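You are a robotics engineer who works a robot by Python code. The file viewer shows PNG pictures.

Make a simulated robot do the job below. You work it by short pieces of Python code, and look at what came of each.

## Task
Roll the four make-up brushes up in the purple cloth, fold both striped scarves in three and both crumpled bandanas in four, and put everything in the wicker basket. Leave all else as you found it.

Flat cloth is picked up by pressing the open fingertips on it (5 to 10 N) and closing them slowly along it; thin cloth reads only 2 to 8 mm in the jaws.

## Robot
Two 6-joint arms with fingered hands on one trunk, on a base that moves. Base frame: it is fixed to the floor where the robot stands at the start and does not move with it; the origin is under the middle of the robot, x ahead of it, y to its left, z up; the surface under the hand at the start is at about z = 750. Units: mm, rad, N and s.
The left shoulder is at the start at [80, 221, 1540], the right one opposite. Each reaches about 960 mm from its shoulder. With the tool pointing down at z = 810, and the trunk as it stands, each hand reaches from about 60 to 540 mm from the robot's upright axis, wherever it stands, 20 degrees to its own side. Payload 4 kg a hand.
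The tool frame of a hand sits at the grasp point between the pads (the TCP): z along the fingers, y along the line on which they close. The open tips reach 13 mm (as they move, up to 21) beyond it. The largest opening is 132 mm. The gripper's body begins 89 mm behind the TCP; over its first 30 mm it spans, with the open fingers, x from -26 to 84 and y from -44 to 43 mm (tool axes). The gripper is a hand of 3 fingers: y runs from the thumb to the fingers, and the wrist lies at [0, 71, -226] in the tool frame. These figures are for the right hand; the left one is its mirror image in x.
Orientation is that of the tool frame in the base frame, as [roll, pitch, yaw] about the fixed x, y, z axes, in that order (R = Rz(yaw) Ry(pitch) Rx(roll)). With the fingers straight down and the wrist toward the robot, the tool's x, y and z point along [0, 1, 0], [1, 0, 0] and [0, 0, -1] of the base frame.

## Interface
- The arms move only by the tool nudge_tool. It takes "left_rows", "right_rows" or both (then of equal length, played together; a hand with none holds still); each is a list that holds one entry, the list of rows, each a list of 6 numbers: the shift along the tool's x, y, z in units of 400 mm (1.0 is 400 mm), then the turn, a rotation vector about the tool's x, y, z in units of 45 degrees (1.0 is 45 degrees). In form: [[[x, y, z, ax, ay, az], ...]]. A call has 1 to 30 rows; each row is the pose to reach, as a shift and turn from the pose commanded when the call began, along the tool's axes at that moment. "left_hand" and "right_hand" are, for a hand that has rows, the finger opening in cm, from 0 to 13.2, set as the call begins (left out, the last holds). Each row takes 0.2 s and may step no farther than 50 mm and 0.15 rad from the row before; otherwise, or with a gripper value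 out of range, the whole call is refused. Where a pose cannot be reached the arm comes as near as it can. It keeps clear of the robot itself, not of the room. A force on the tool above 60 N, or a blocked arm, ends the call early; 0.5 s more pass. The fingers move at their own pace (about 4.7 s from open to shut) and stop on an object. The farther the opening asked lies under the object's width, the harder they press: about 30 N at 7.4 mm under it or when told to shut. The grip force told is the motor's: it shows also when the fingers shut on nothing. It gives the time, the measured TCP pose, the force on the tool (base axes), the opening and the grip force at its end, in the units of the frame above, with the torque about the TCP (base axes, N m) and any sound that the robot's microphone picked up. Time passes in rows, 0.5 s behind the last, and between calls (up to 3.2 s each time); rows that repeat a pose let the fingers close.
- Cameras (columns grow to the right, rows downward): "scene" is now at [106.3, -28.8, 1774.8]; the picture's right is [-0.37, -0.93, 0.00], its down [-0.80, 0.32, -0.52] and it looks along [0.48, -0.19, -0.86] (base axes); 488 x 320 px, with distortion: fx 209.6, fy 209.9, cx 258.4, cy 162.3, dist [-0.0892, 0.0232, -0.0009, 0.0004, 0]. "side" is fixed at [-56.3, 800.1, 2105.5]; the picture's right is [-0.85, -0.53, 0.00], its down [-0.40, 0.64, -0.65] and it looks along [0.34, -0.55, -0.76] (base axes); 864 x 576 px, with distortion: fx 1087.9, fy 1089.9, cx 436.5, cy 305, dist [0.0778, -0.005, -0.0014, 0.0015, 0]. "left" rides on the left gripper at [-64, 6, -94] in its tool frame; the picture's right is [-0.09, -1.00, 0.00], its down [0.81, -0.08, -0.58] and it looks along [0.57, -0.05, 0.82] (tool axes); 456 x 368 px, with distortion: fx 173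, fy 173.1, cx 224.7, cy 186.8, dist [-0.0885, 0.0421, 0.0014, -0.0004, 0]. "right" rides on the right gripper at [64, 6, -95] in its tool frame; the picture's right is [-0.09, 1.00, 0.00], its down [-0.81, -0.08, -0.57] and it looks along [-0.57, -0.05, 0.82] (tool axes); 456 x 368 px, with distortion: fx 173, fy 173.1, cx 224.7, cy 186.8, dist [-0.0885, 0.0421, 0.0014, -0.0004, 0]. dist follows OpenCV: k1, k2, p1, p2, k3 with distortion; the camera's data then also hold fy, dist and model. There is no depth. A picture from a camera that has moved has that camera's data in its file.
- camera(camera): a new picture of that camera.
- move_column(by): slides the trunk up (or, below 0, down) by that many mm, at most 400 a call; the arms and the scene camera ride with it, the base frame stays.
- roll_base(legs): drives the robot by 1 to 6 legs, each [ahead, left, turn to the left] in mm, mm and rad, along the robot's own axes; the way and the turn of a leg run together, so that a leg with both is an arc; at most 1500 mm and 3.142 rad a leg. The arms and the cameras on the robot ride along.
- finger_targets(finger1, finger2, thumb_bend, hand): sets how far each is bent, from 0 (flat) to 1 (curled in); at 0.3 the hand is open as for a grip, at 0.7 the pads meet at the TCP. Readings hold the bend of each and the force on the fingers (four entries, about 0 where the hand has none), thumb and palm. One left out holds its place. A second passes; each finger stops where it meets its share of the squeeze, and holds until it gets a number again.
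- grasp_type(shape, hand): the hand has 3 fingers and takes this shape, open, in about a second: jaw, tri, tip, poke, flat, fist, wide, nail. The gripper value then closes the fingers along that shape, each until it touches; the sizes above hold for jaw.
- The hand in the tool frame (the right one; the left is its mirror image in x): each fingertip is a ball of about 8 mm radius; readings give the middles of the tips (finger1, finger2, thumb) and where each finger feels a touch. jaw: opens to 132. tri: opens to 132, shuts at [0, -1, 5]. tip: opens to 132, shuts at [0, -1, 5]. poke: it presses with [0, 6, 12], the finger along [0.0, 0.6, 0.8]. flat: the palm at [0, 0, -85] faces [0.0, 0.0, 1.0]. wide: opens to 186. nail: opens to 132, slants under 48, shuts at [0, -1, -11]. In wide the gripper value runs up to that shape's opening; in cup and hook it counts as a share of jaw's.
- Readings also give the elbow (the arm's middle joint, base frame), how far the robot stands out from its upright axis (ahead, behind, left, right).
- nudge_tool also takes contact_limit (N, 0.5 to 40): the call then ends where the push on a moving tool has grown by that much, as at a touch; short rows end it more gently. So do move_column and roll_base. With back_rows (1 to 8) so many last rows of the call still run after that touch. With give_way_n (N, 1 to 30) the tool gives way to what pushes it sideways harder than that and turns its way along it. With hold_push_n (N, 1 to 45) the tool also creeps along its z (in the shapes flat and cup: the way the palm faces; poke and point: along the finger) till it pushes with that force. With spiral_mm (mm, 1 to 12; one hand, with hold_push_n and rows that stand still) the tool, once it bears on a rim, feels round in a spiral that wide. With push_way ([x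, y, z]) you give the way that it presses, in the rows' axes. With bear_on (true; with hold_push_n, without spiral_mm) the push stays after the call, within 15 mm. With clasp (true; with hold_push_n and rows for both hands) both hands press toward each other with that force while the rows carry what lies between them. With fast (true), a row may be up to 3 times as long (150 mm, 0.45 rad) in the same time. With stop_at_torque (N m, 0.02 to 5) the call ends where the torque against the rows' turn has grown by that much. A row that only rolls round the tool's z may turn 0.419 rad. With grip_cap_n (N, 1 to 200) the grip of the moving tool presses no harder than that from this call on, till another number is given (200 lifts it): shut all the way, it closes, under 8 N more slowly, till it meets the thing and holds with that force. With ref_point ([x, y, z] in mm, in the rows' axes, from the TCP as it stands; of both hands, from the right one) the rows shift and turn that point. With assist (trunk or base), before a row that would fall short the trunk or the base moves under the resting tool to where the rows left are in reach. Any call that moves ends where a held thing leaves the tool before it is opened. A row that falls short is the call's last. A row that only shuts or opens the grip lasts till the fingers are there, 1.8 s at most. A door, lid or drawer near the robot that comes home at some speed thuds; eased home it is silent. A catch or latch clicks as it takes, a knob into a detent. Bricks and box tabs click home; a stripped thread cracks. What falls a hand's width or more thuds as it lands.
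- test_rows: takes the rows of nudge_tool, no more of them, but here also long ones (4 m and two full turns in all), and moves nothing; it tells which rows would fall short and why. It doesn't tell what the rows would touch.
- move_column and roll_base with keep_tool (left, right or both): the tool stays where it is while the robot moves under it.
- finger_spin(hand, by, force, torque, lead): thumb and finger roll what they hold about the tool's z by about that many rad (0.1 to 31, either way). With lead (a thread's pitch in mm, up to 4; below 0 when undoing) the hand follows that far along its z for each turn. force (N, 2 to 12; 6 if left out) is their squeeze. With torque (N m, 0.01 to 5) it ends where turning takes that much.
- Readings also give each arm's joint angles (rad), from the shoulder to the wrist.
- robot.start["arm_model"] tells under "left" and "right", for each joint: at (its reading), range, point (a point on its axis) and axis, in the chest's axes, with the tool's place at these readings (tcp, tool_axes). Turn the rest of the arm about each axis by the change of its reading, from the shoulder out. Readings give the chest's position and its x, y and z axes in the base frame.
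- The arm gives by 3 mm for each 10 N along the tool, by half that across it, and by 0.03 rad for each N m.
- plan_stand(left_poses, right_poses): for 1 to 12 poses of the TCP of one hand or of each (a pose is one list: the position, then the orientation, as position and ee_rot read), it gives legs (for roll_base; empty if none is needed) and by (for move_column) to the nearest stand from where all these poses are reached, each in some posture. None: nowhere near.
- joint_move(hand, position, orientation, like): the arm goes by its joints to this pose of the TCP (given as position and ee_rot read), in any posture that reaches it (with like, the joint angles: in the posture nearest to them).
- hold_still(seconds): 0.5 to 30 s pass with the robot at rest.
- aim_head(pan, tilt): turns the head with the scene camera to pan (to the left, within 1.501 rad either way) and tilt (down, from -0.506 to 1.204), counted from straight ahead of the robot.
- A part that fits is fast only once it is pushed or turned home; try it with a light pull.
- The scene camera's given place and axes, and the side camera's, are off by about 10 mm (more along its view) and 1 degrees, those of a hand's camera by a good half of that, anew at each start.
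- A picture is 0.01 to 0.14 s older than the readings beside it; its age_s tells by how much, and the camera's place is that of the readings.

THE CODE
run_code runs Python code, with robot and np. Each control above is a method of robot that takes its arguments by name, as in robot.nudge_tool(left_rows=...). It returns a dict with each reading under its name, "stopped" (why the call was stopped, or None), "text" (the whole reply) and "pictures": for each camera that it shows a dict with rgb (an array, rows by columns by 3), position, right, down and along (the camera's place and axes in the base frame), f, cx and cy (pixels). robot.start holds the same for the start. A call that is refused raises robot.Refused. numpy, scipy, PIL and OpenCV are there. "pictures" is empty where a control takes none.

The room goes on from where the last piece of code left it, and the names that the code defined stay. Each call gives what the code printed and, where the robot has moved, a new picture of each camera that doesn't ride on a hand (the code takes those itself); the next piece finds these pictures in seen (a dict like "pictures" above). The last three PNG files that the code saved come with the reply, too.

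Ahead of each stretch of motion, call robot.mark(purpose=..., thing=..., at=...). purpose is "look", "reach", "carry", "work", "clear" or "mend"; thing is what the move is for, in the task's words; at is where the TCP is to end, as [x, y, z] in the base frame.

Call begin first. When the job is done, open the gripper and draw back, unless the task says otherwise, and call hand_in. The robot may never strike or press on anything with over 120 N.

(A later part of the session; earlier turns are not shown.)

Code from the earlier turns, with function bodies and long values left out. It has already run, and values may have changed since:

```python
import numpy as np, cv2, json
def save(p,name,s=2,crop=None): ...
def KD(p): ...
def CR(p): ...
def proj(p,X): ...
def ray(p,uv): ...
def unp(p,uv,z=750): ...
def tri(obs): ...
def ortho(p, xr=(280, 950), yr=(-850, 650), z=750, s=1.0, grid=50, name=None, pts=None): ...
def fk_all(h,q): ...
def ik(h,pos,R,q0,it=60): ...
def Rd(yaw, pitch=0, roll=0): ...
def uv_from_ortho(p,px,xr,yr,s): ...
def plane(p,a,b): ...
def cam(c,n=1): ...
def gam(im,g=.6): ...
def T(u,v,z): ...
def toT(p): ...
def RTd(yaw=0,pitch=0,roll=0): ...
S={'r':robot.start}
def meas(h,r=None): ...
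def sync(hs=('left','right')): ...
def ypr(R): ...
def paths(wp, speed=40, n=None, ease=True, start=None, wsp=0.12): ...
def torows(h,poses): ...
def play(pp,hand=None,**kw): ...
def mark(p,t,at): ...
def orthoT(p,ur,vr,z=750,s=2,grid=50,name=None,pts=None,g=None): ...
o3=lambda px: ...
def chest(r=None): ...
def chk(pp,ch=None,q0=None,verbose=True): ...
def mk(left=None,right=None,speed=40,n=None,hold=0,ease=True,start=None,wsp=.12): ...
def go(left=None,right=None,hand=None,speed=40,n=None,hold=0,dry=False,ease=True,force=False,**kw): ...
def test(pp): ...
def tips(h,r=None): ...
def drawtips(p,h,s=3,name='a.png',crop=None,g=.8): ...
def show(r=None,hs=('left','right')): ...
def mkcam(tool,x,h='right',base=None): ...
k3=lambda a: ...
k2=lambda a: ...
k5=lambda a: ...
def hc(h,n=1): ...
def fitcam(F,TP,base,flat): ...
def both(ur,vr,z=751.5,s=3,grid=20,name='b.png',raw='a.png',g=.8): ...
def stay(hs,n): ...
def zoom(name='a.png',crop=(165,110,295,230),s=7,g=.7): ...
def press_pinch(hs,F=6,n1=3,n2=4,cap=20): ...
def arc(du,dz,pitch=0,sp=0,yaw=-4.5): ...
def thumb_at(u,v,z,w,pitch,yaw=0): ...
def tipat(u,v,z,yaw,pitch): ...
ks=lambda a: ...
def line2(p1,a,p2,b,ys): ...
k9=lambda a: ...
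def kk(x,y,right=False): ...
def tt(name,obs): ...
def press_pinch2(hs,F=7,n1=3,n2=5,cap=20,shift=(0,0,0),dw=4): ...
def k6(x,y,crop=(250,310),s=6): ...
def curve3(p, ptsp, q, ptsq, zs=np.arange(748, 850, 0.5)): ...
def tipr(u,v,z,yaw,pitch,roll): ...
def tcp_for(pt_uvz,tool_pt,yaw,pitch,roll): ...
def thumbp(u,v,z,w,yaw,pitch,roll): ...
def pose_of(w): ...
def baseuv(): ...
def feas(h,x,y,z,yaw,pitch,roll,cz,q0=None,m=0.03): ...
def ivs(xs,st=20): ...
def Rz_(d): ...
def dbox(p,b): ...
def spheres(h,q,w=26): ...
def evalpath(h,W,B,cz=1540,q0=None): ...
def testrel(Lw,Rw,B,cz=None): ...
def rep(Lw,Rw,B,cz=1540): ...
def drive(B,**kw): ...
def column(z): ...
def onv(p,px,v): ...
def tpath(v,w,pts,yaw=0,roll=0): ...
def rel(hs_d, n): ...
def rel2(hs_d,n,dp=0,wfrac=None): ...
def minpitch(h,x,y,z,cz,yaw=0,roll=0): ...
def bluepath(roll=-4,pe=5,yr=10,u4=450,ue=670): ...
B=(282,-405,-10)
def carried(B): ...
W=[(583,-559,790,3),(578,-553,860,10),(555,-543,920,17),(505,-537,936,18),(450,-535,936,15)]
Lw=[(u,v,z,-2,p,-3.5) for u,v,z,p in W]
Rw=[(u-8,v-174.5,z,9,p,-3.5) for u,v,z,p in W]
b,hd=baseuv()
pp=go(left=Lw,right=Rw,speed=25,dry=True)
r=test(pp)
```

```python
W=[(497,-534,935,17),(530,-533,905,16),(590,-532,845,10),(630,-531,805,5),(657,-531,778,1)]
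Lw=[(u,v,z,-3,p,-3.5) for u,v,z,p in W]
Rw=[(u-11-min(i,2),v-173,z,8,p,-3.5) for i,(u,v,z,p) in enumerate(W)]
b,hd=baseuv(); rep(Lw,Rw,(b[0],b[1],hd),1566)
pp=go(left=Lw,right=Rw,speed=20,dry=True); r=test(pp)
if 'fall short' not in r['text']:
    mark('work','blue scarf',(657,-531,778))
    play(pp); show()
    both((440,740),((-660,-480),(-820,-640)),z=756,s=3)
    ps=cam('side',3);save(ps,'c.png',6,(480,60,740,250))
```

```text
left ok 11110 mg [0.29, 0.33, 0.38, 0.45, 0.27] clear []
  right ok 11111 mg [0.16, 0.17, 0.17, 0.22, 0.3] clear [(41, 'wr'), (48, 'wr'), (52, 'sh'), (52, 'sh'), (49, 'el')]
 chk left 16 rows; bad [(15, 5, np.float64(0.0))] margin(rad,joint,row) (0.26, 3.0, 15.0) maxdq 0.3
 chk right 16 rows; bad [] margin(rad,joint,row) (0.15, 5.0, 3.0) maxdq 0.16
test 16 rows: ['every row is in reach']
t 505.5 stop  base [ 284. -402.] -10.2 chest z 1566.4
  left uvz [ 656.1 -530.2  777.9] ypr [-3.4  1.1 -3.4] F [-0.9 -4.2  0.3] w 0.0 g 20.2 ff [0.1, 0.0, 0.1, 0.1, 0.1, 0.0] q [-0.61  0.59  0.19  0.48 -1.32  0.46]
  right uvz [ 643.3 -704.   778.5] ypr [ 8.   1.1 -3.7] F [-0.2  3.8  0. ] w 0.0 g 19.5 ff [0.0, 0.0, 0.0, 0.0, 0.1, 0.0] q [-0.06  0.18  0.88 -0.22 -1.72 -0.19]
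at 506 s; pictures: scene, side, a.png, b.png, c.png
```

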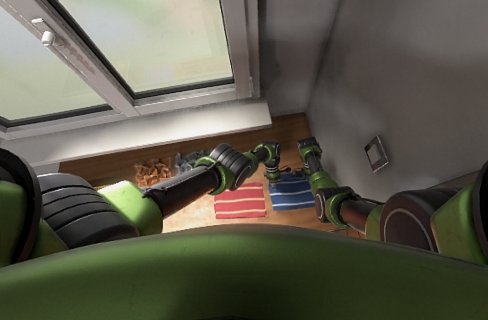

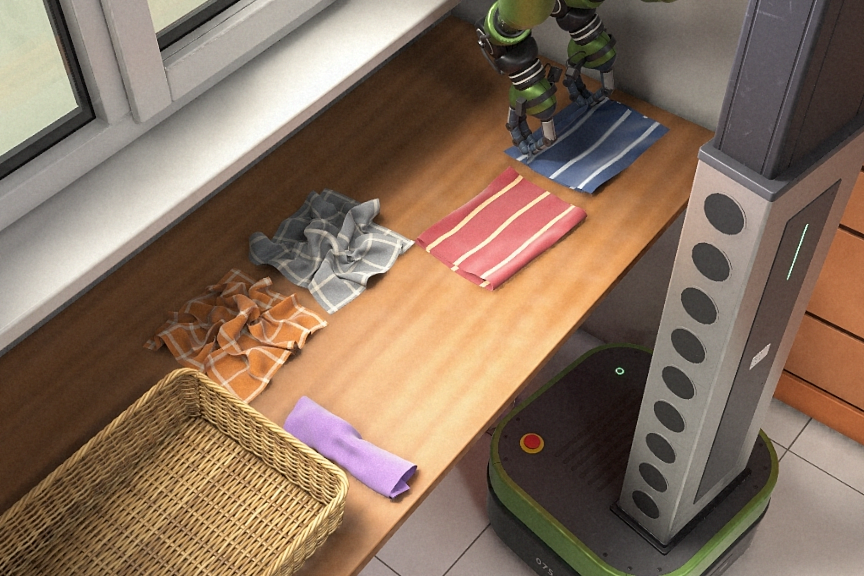

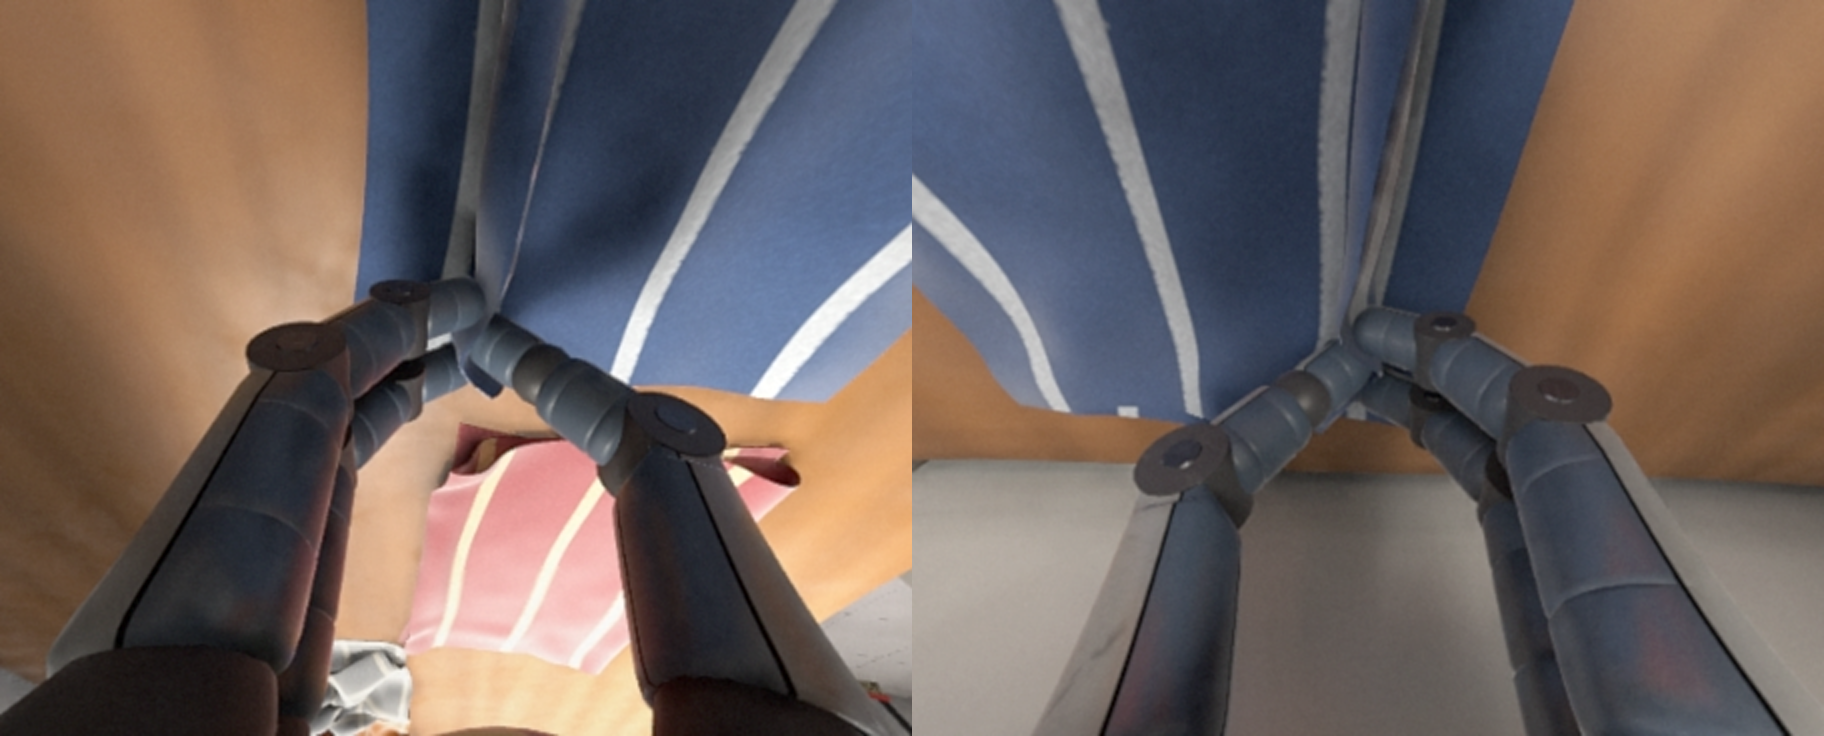

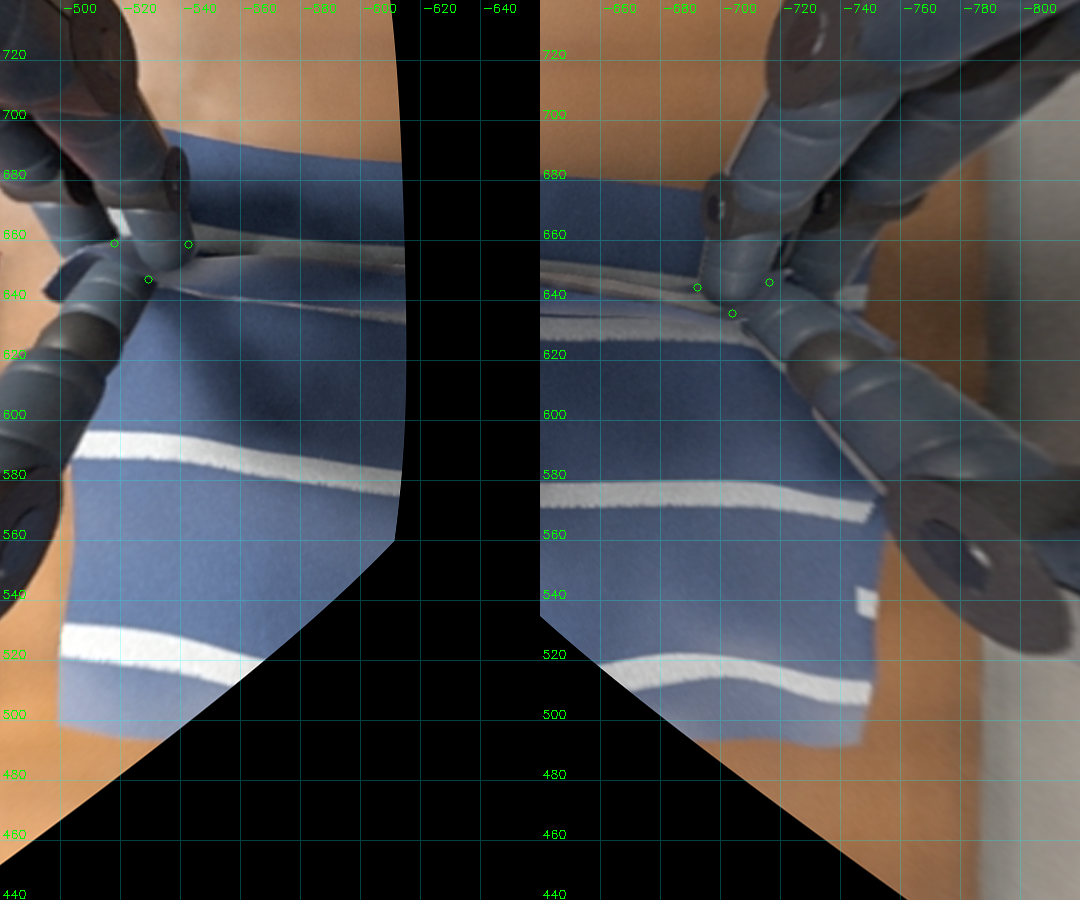

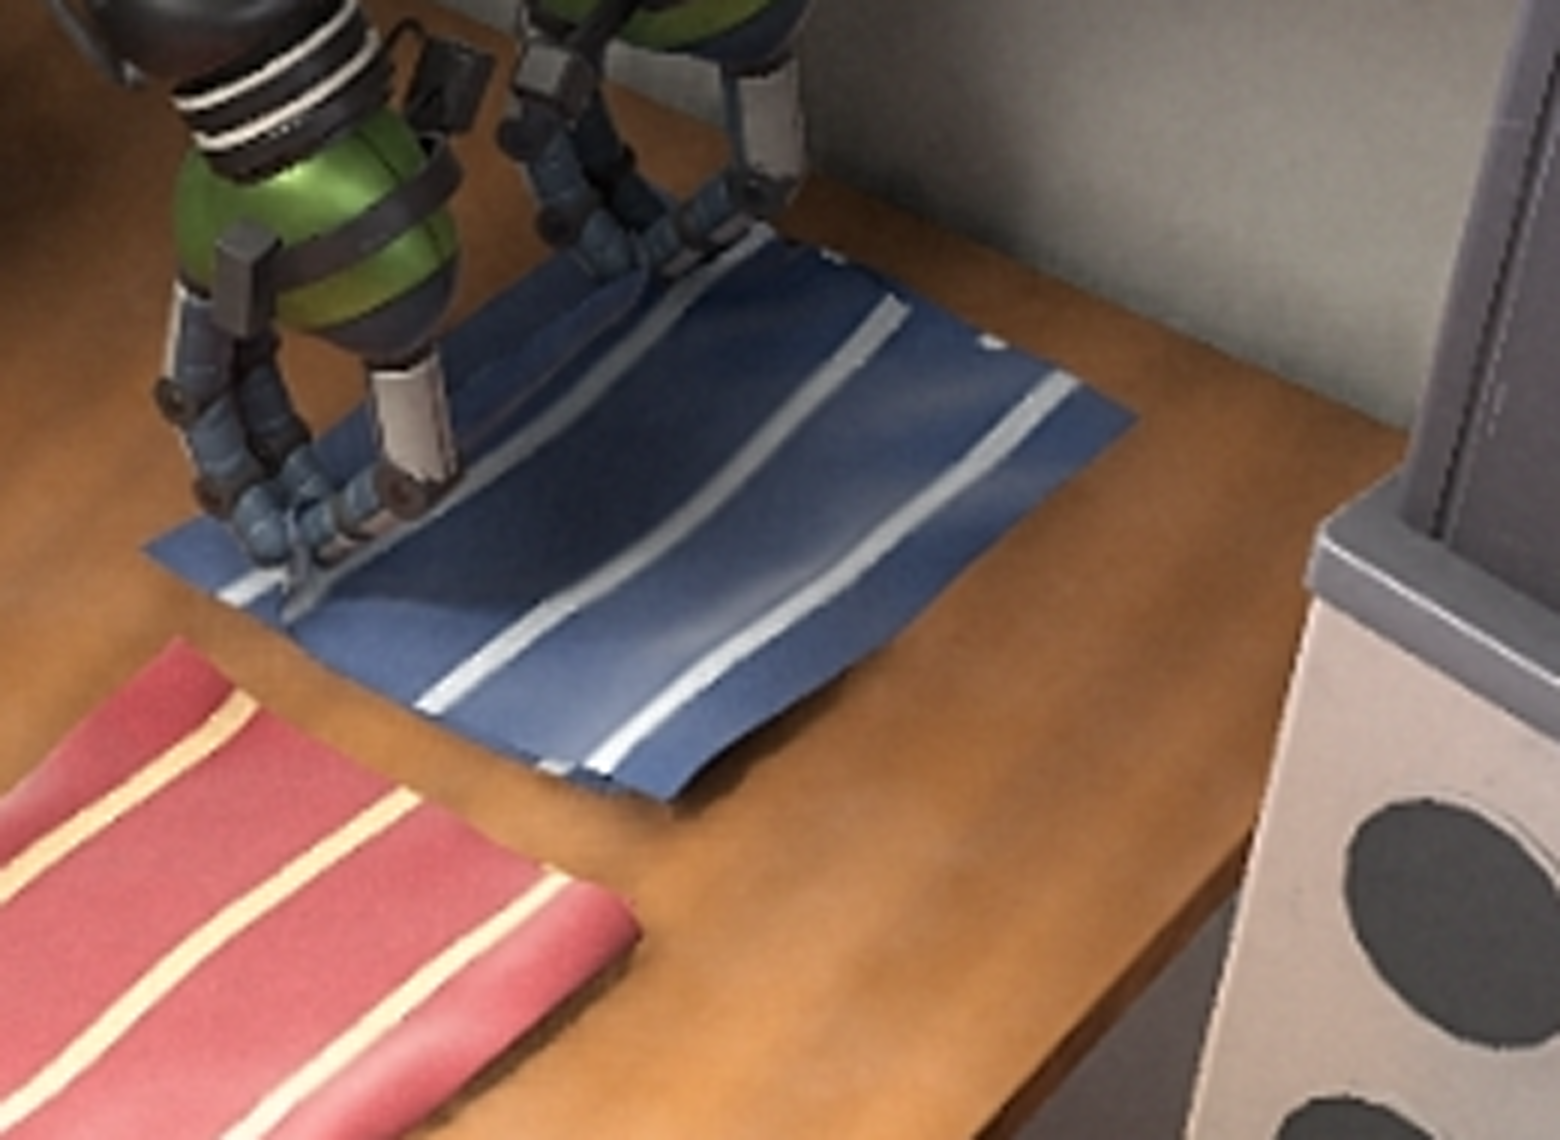

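```python
W=[(669,-530,779,4),(687,-530,781,8),(704,-530,782,11),(712,-527,795,12),(708,-515,822,14)]
Lw=[(u,v,z,-3,p,-3.5) for u,v,z,p in W]
Rw=[(u-13,v-175,z,8,p,-3.5) for i,(u,v,z,p) in enumerate(W)]
b,hd=baseuv(); rep(Lw,Rw,(b[0],b[1],hd),1566)
pp=go(left=Lw,right=Rw,n=14,dry=True,ease=False); r=test(pp)
if 'fall short' not in r['text']:
    mark('clear','blue scarf',(708,-515,822))
    play(pp,hand={'left':44,'right':44}); show()
    both((460,740),((-660,-480),(-820,-640)),z=756,s=3)
    ps=cam('side',3);save(ps,'c.png',6,(480,60,740,250))
```

```text
left ok 01111 mg [0.18, 0.33, 0.32, 0.54, 0.48] clear []
  right ok 11111 mg [0.34, 0.39, 0.43, 0.4, 0.31] clear [(49, 'el'), (49, 'el'), (49, 'el'), (50, 'el'), (52, 'sh')]
 chk left 14 rows; bad [] margin(rad,joint,row) (0.18, 3.0, 1.0) maxdq 0.11
 chk right 14 rows; bad [] margin(rad,joint,row) (0.31, 5.0, 13.0) maxdq 0.05
test 14 rows: ['every row is in reach']
t 509.1 stop  base [ 284. -402.] -10.2 chest z 1566.7
  left uvz [ 708.2 -513.2  821.7] ypr [-3.2 13.7 -3.2] F [-0.5 -0.6 -0.1] w 45.4 g 0.1 ff [0.0, 0.1, 0.0, 0.1, 0.0, 0.1] q [-0.58  0.26  0.95  0.32 -1.54  0.63]
  right uvz [ 694.6 -690.9  821.9] ypr [ 8.  14.  -3.6] F [0.2 0.  0.5] w 44.3 g 0.1 ff [0.1, 0.0, 0.1, 0.0, 0.0, 0.1] q [-0.09  0.08  1.19 -0.18 -1.7  -0.18]
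at 509 s; pictures: scene, side, a.png, b.png, c.png
```

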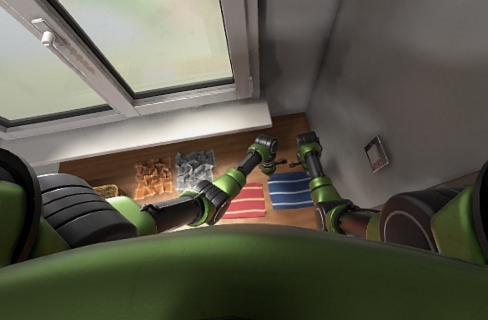

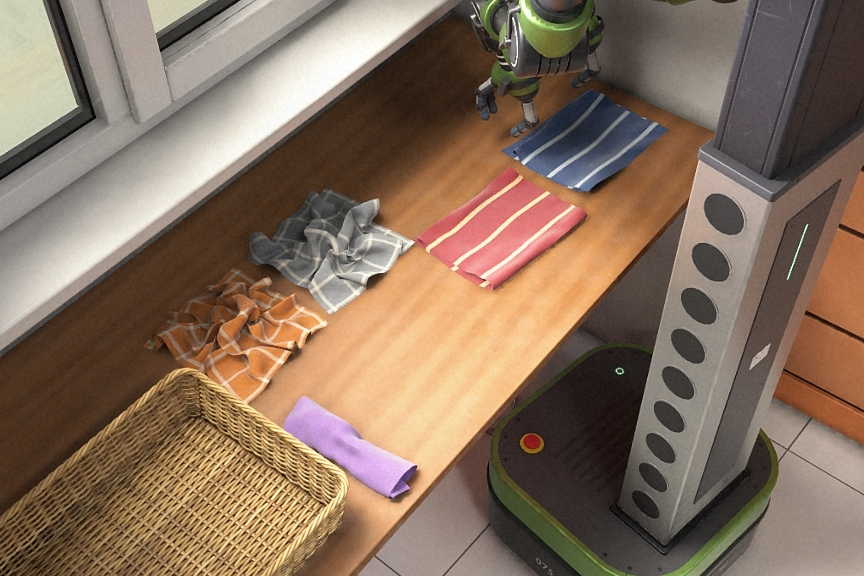

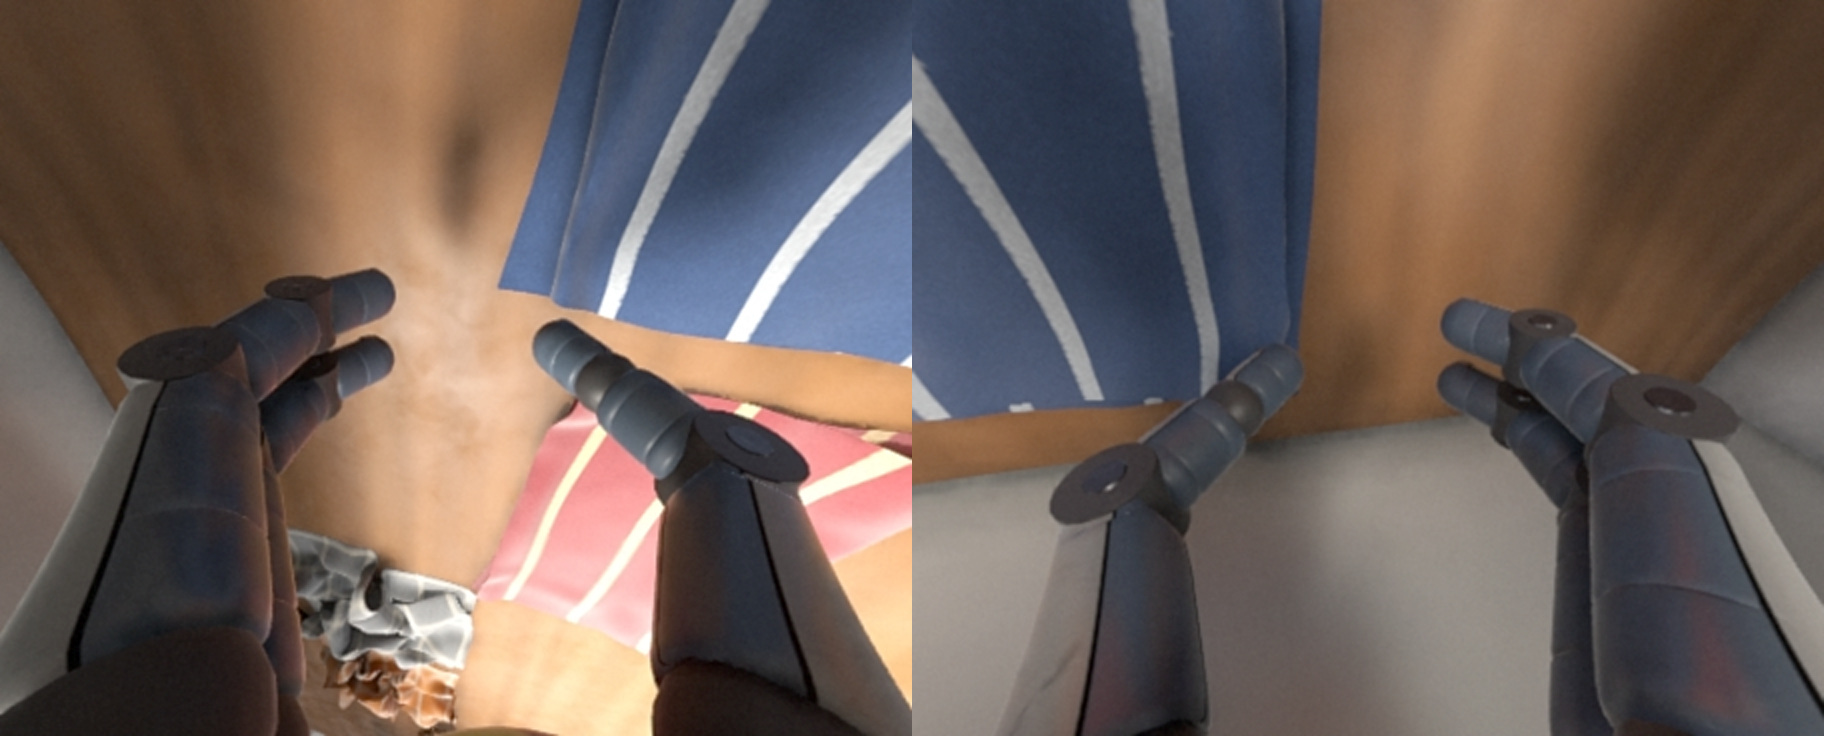

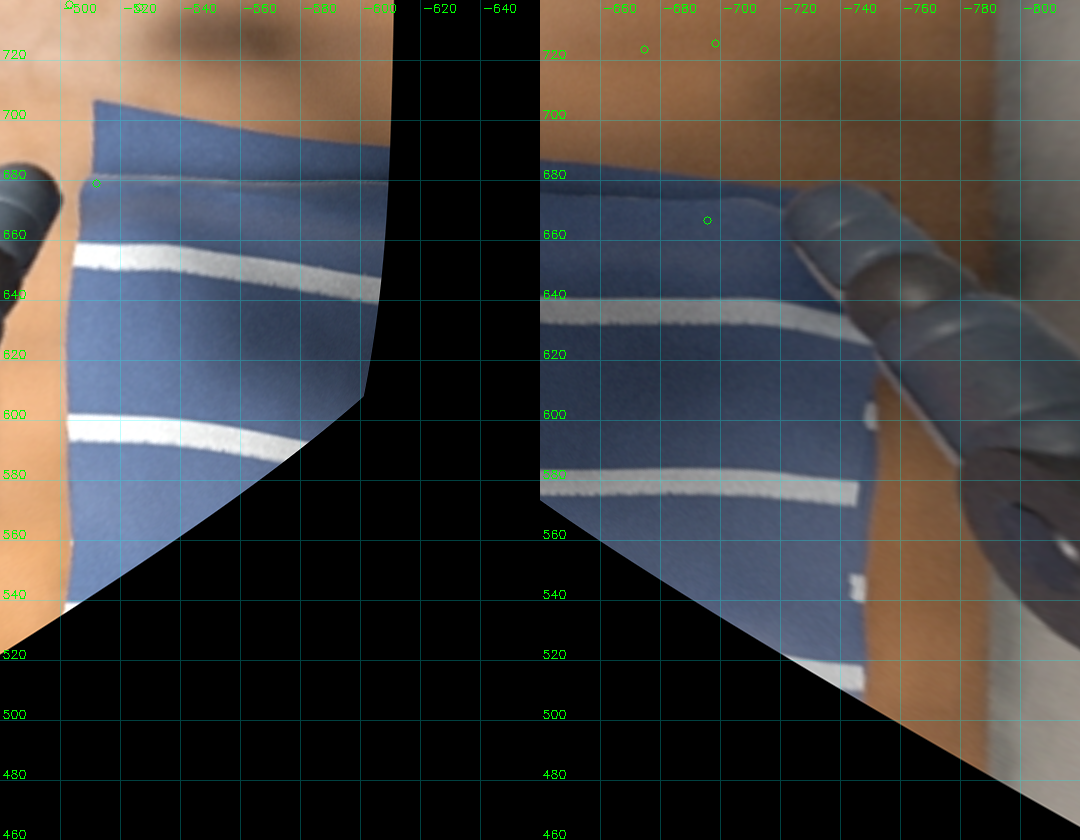

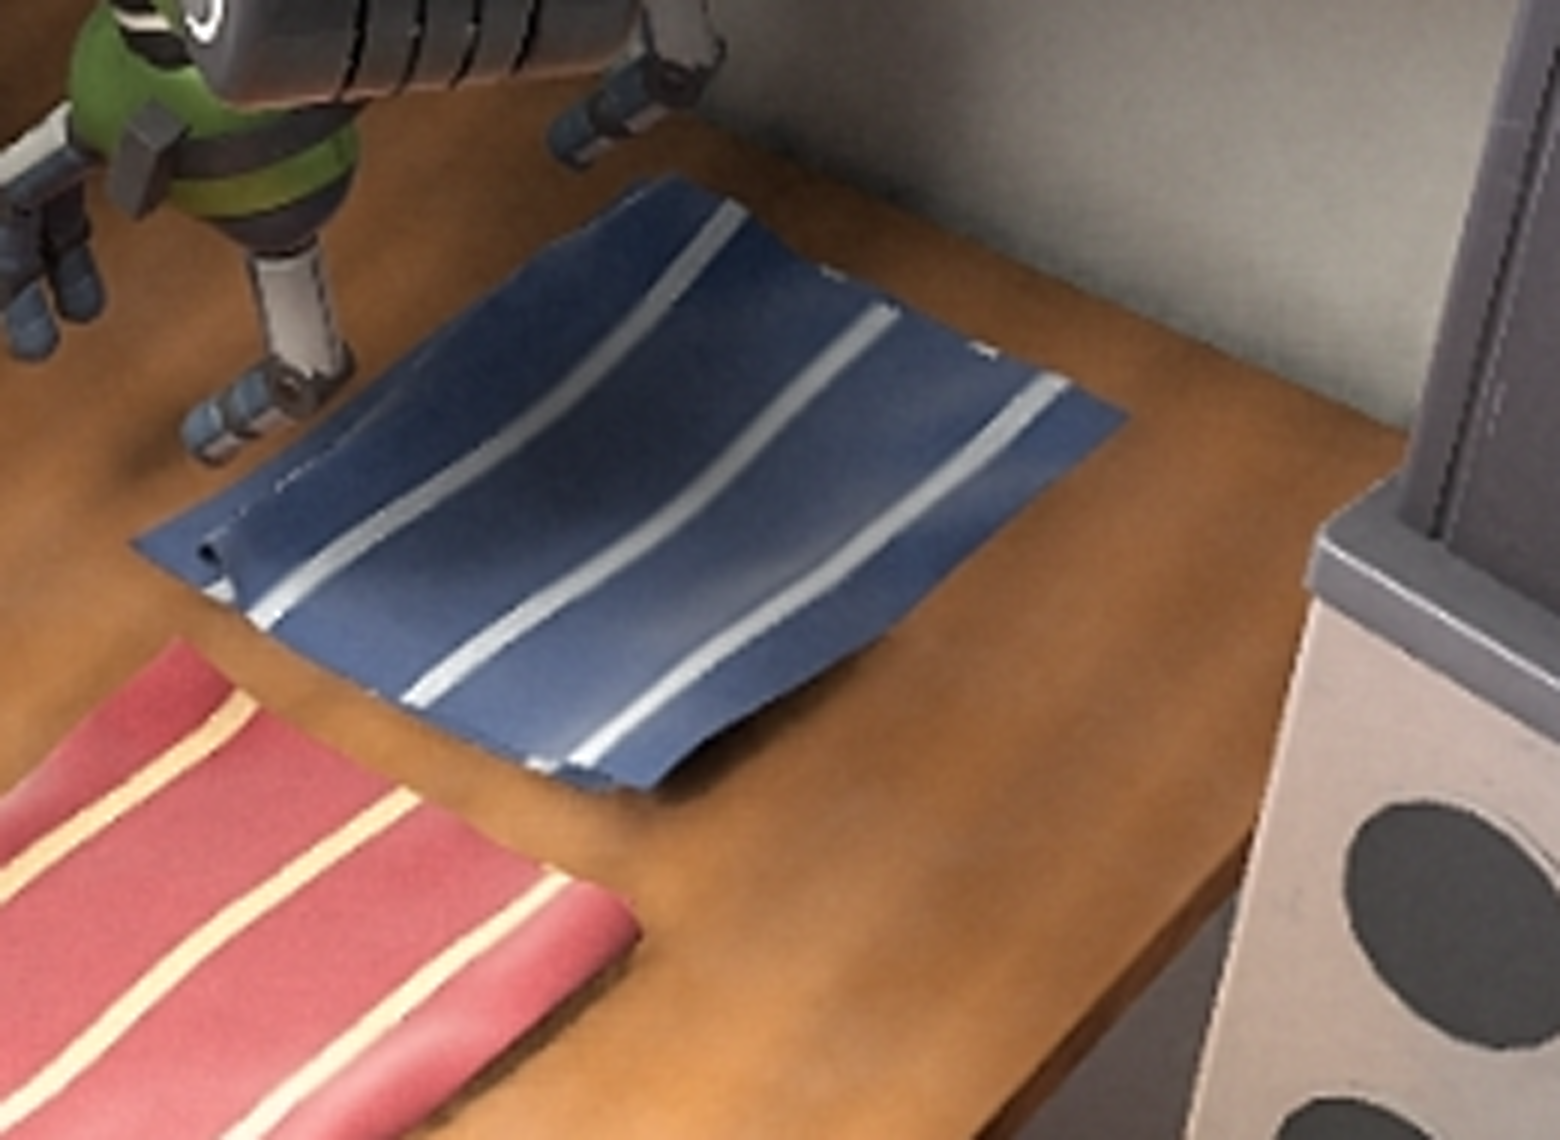

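```python
ps=cam('side',8)
save(gam(ps['rgb'],.8),'a.png',8,(235,175,425,325))
save(gam(ps['rgb'],.8),'b.png',8,(135,255,340,415))
orthoT(ps,(640,960),(-260,260),758,3.2,20,name='c.png',g=.75)
```

```text
at 509 s; pictures: a.png, b.png, c.png
```

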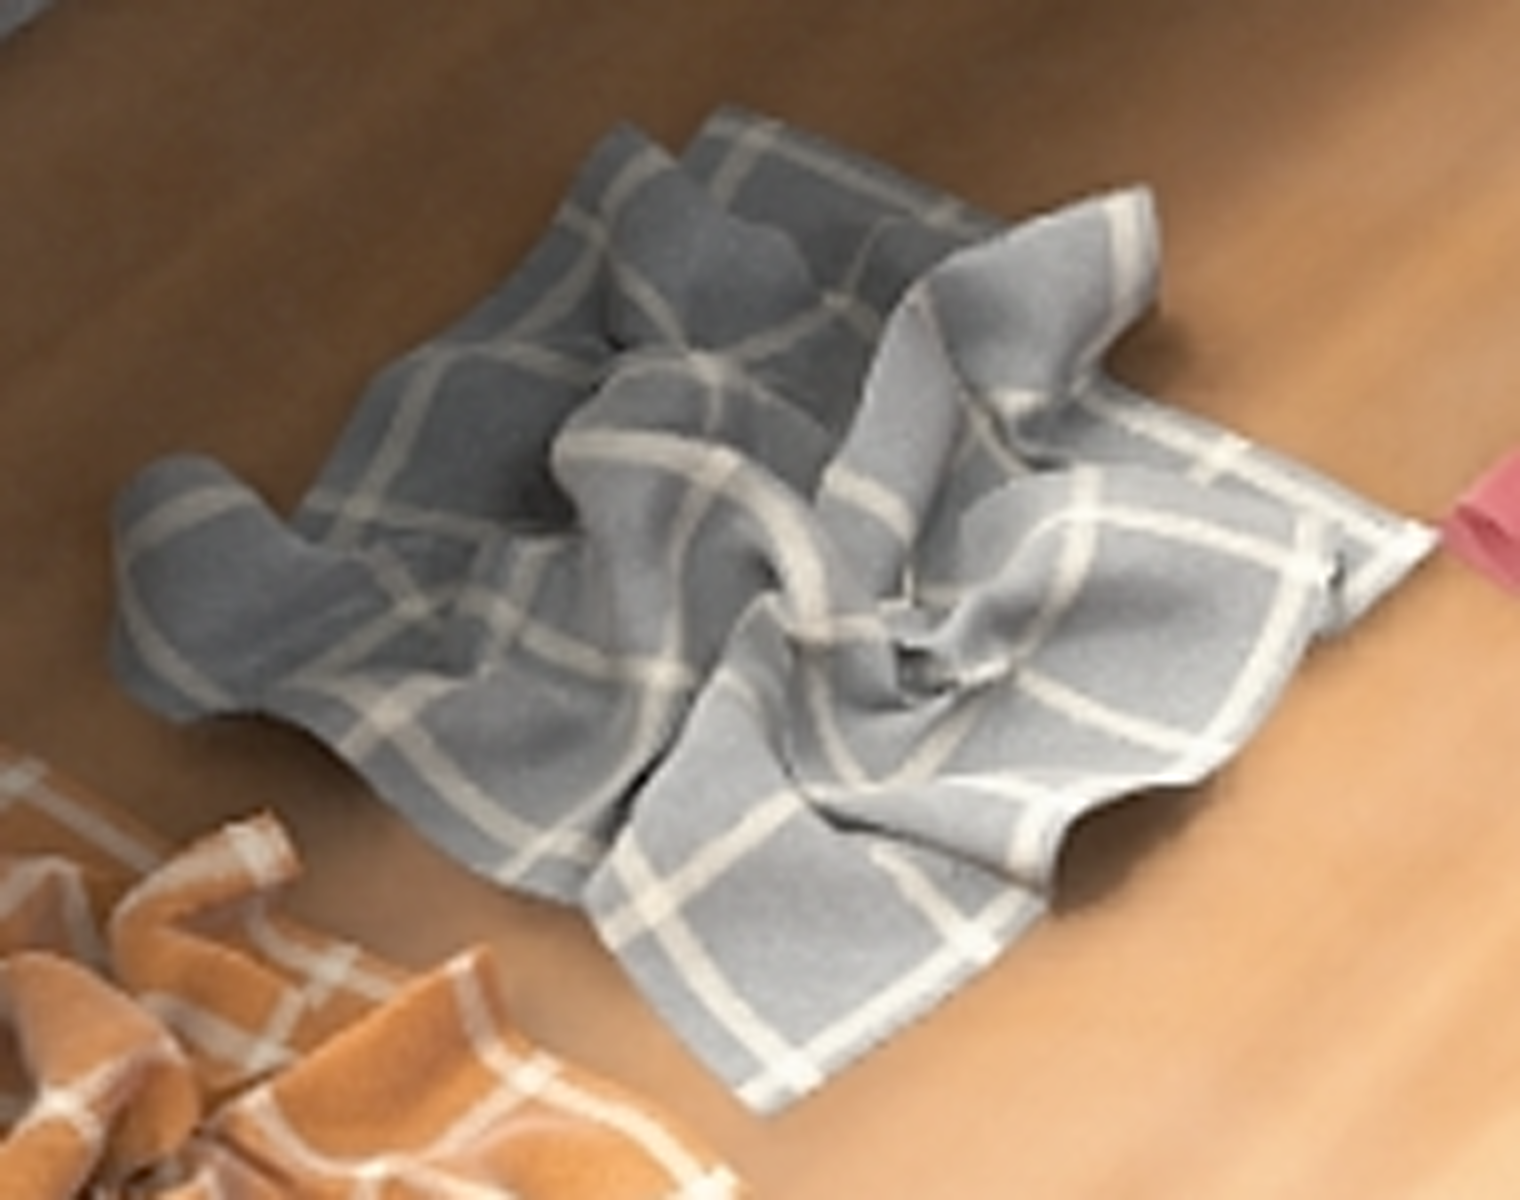

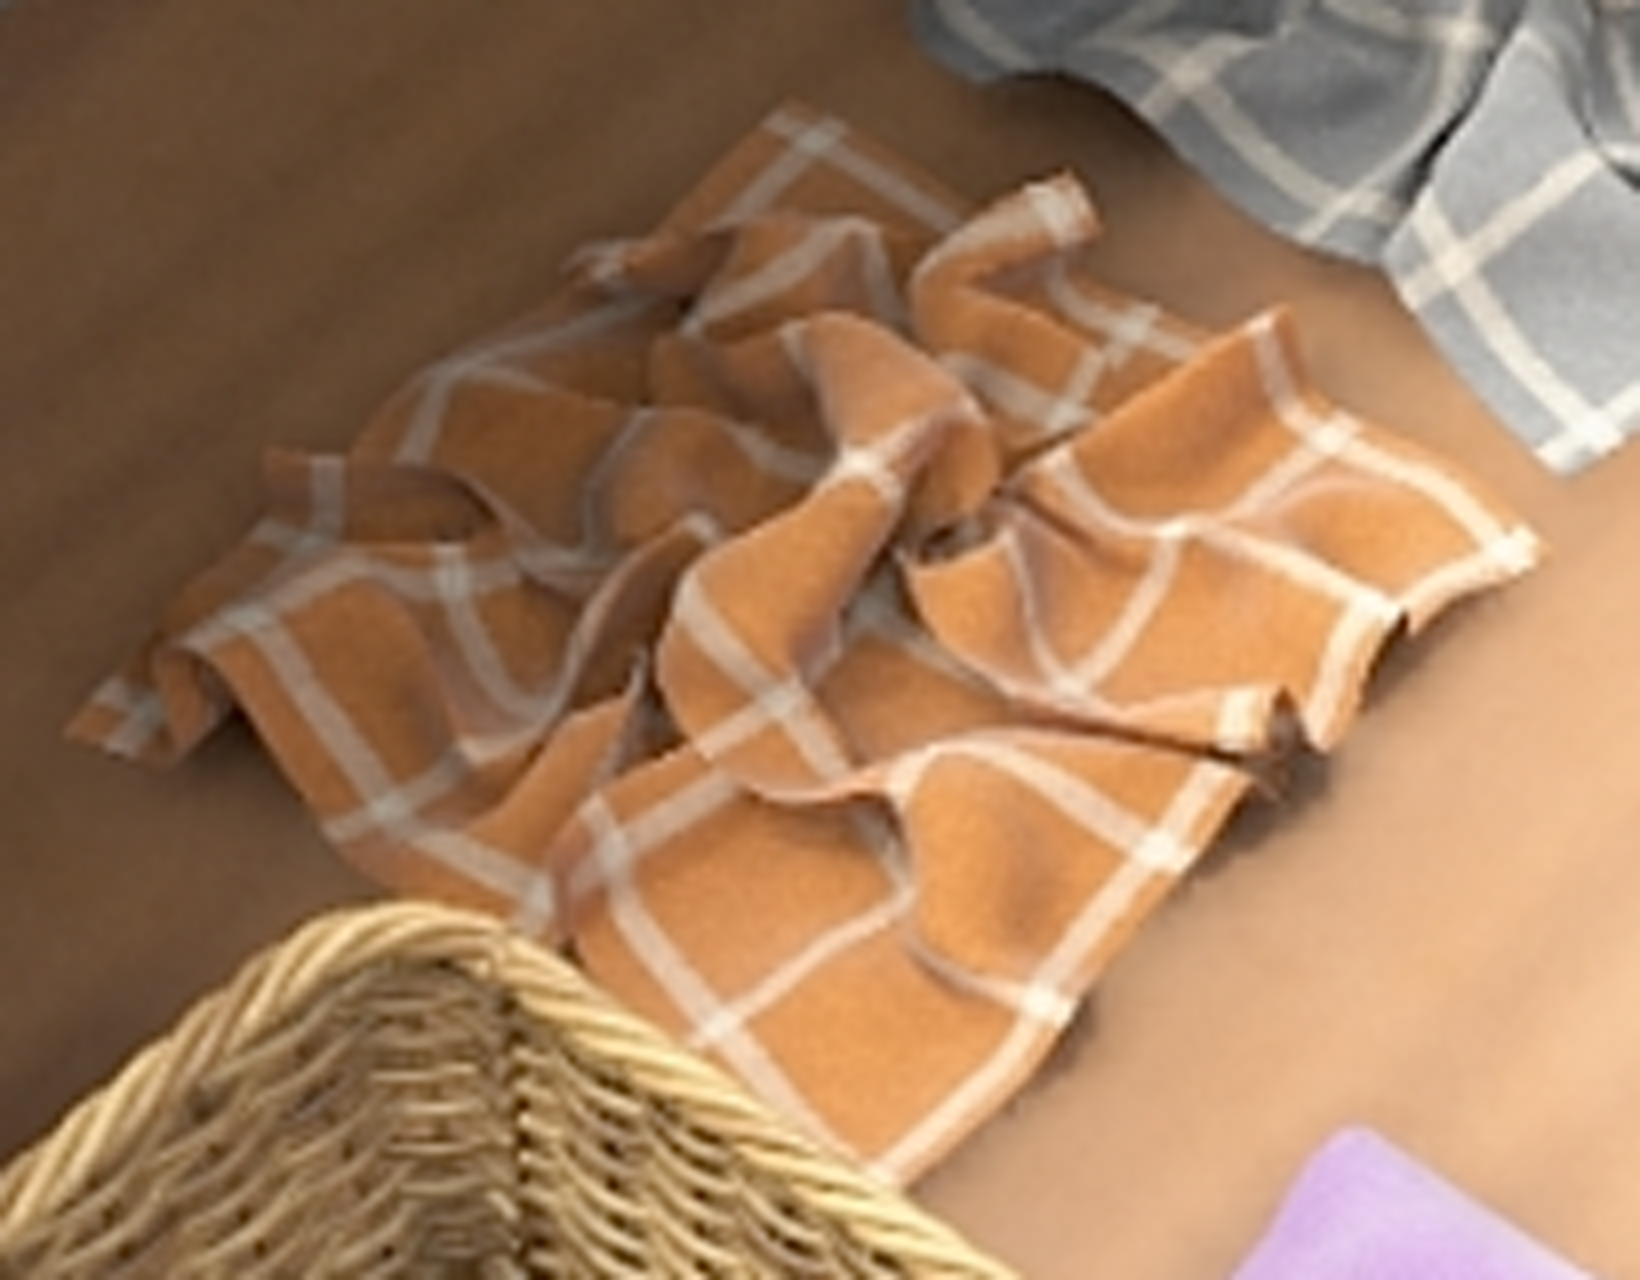

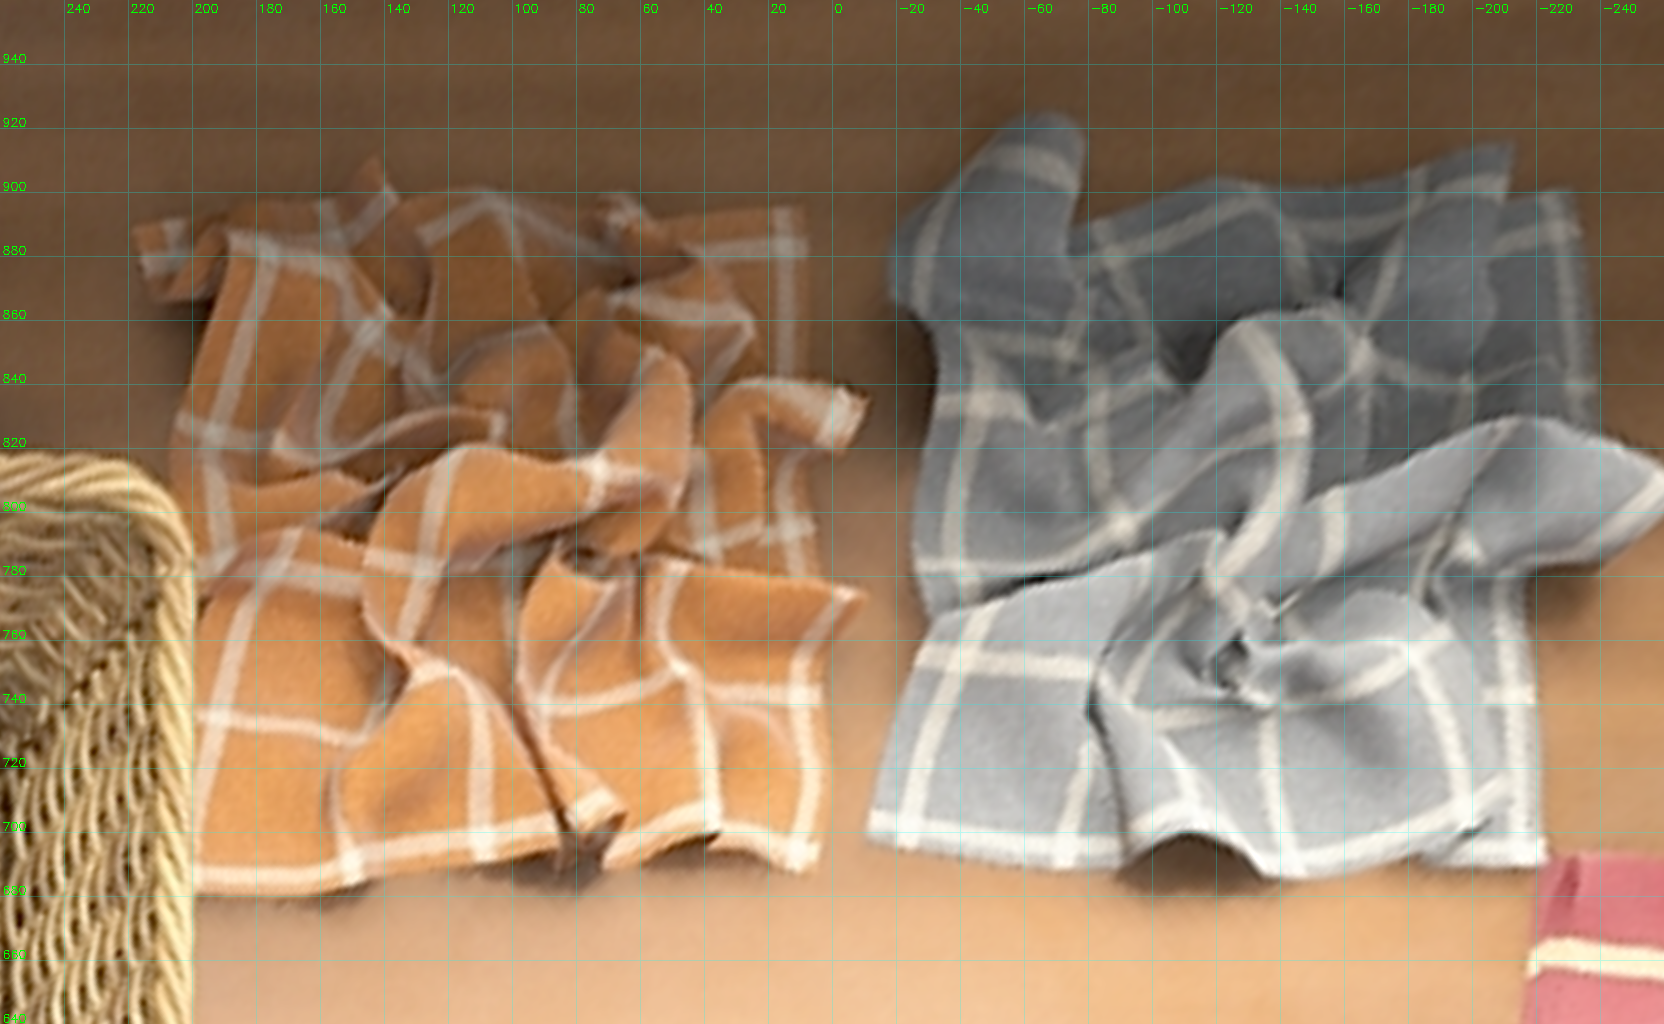

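```python
Lw=[(722,-45,840,-8,12,0),(730,-42,800,-12,5,0),(730,-42,766,-12,1,-2),(715,-20,850,-6,18,0),(700,0,930,0,30,0),(690,0,1005,0,38,0),(665,55,1000,0,36,0),(560,55,880,0,18,0),(450,55,778,0,0,0)]
Rw=[(718,-225,840,3,12,0),(726,-215,800,3,5,2),(726,-213,766,3,1,3),(712,-222,850,2,18,0),(700,-235,930,0,30,0),(690,-238,1005,0,38,0),(665,-183,1000,0,36,0),(560,-183,880,0,18,0),(450,-183,778,0,0,0)]
for B,cz in [((300,-110,0),1540),((300,-110,0),1520),((310,-100,0),1540)]:
    print(B,cz); rep(Lw,Rw,B,cz); r=testrel(Lw,Rw,B,cz)
```

```text
(300, -110, 0) 1540
  left ok 111111111 mg [0.13, 0.19, 0.35, 0.18, 0.18, 0.14, 0.14, 0.18, 0.23] clear [(27, 'wr'), (2, 'wr')]
  right ok 111111111 mg [0.12, 0.18, 0.3, 0.18, 0.18, 0.14, 0.12, 0.21, 0.33] clear [(29, 'wr'), (5, 'wr')]
test 9 rows: ['every row is in reach']
(300, -110, 0) 1520
  left ok 111111111 mg [0.07, 0.12, 0.23, 0.12, 0.12, 0.08, 0.08, 0.13, 0.18] clear [(27, 'wr'), (2, 'wr')]
  right ok 111111111 mg [0.06, 0.11, 0.21, 0.12, 0.12, 0.08, 0.06, 0.15, 0.28] clear [(29, 'wr'), (5, 'wr')]
test 9 rows: ['every row is in reach']
(310, -100, 0) 1540
  left ok 111111111 mg [0.13, 0.19, 0.33, 0.18, 0.19, 0.14, 0.15, 0.2, 0.26] clear [(27, 'wr'), (2, 'wr')]
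  right ok 111111111 mg [0.11, 0.16, 0.27, 0.18, 0.19, 0.15, 0.13, 0.22, 0.34] clear [(29, 'wr'), (5, 'wr')]
test 9 rows: ['every row is in reach']
at 509 s; pictures: scene, side
```

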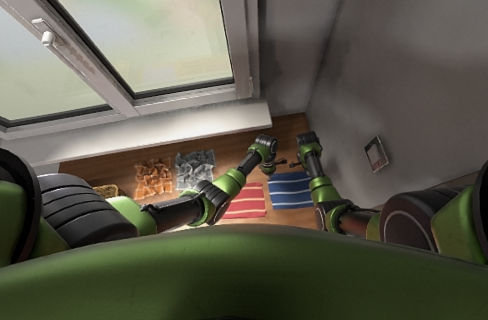

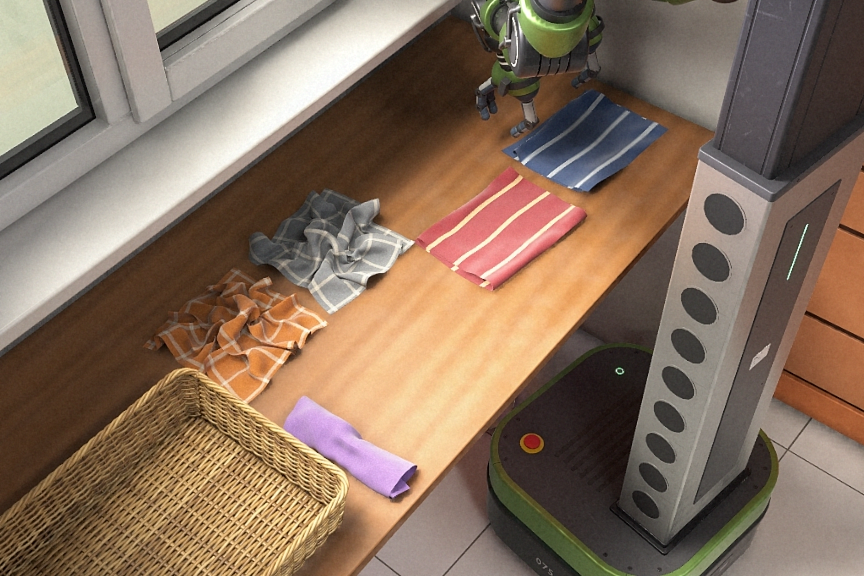

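```python
def relto(W,B):
    b,hd=baseuv(); M=Rz_(hd-B[2]); out=[]
    for w in W:
        d=M@np.array([w[0]-B[0],w[1]-B[1],0]); out.append((b[0]+d[0],b[1]+d[1],w[2],w[3]+hd-B[2],w[4],w[5]))
    return out
B=(290,-105,0)
Lw=[(722,-32,835,0,14,0),thumbp(706,-28,760,40,0,10,0),thumbp(640,40,760,40,-10,1,0),(660,40,900,0,22,0),(660,50,1005,0,35,0),(560,55,880,0,18,0),(450,55,778,0,0,0)]
Rw=[(718,-214,835,0,14,0),thumbp(698,-208,760,40,0,10,0),thumbp(640,-196,760,40,10,1,0),(660,-192,900,0,22,0),(660,-190,1005,0,35,0),(560,-183,880,0,18,0),(450,-183,778,0,0,0)]
rep(Lw,Rw,B,1566); r=testrel(Lw,Rw,B)
l0=relto(Lw[:1],B); r0=relto(Rw[:1],B); print(l0,r0)
b,hd=baseuv(); rep(l0,r0,(b[0],b[1],hd),1566)
pp=go(left=l0,right=r0,speed=30,dry=True); r2=test(pp)
if 'fall short' not in r['text']+r2['text']:
    mark('reach','grey bandana',(722,-32,835))
    play(pp,hand={'left':40,'right':40}); drive(B); show()
    both((660,860),((-140,30),(-290,-120)),z=756,s=4.5)
```

```text
left ok 1111111 mg [0.28, 0.53, 0.32, 0.19, 0.17, 0.24, 0.3] clear [(34, 'wr')]
  right ok 1111111 mg [0.26, 0.48, 0.36, 0.21, 0.16, 0.27, 0.38] clear [(42, 'wr')]
test 7 rows: ['every row is in reach']
[(np.float64(721.7417460516791), np.float64(-406.87431488290156), 835, np.float64(-10.216339366097639), 14, 0)] [(np.float64(685.5246626493572), np.float64(-585.2792555931557), 835, np.float64(-10.216339366097639), 14, 0)]
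  left ok 1 mg [0.27] clear []
  right ok 1 mg [0.26] clear [(52, 'sh')]
 chk left 6 rows; bad [] margin(rad,joint,row) (0.27, 5.0, 5.0) maxdq 0.06
 chk right 6 rows; bad [] margin(rad,joint,row) (0.25, 5.0, 3.0) maxdq 0.1
test 6 rows: ['every row is in reach']
t 513.0 stop  base [ 288. -106.] 0.1 chest z 1566.6
  left uvz [720.7 -28.4 835.4] ypr [ 0.3 13.6  2.4] F [-0.7  0.   0.5] w 39.1 g 0.1 ff [0.0, 0.1, 0.1, 0.1, 0.1, 0.1] q [-0.41  0.11  1.2   0.14 -1.74  0.42]
  right uvz [ 716.8 -212.5  835.7] ypr [ 0.5 14.1  2.1] F [-0.2  1.1 -0.2] w 39.7 g 0.1 ff [0.0, 0.1, 0.0, 0.0, 0.0, 0.1] q [-0.27  0.04  1.29  0.15 -1.75  0.25]
at 513 s; pictures: scene, side, a.png, b.png
```

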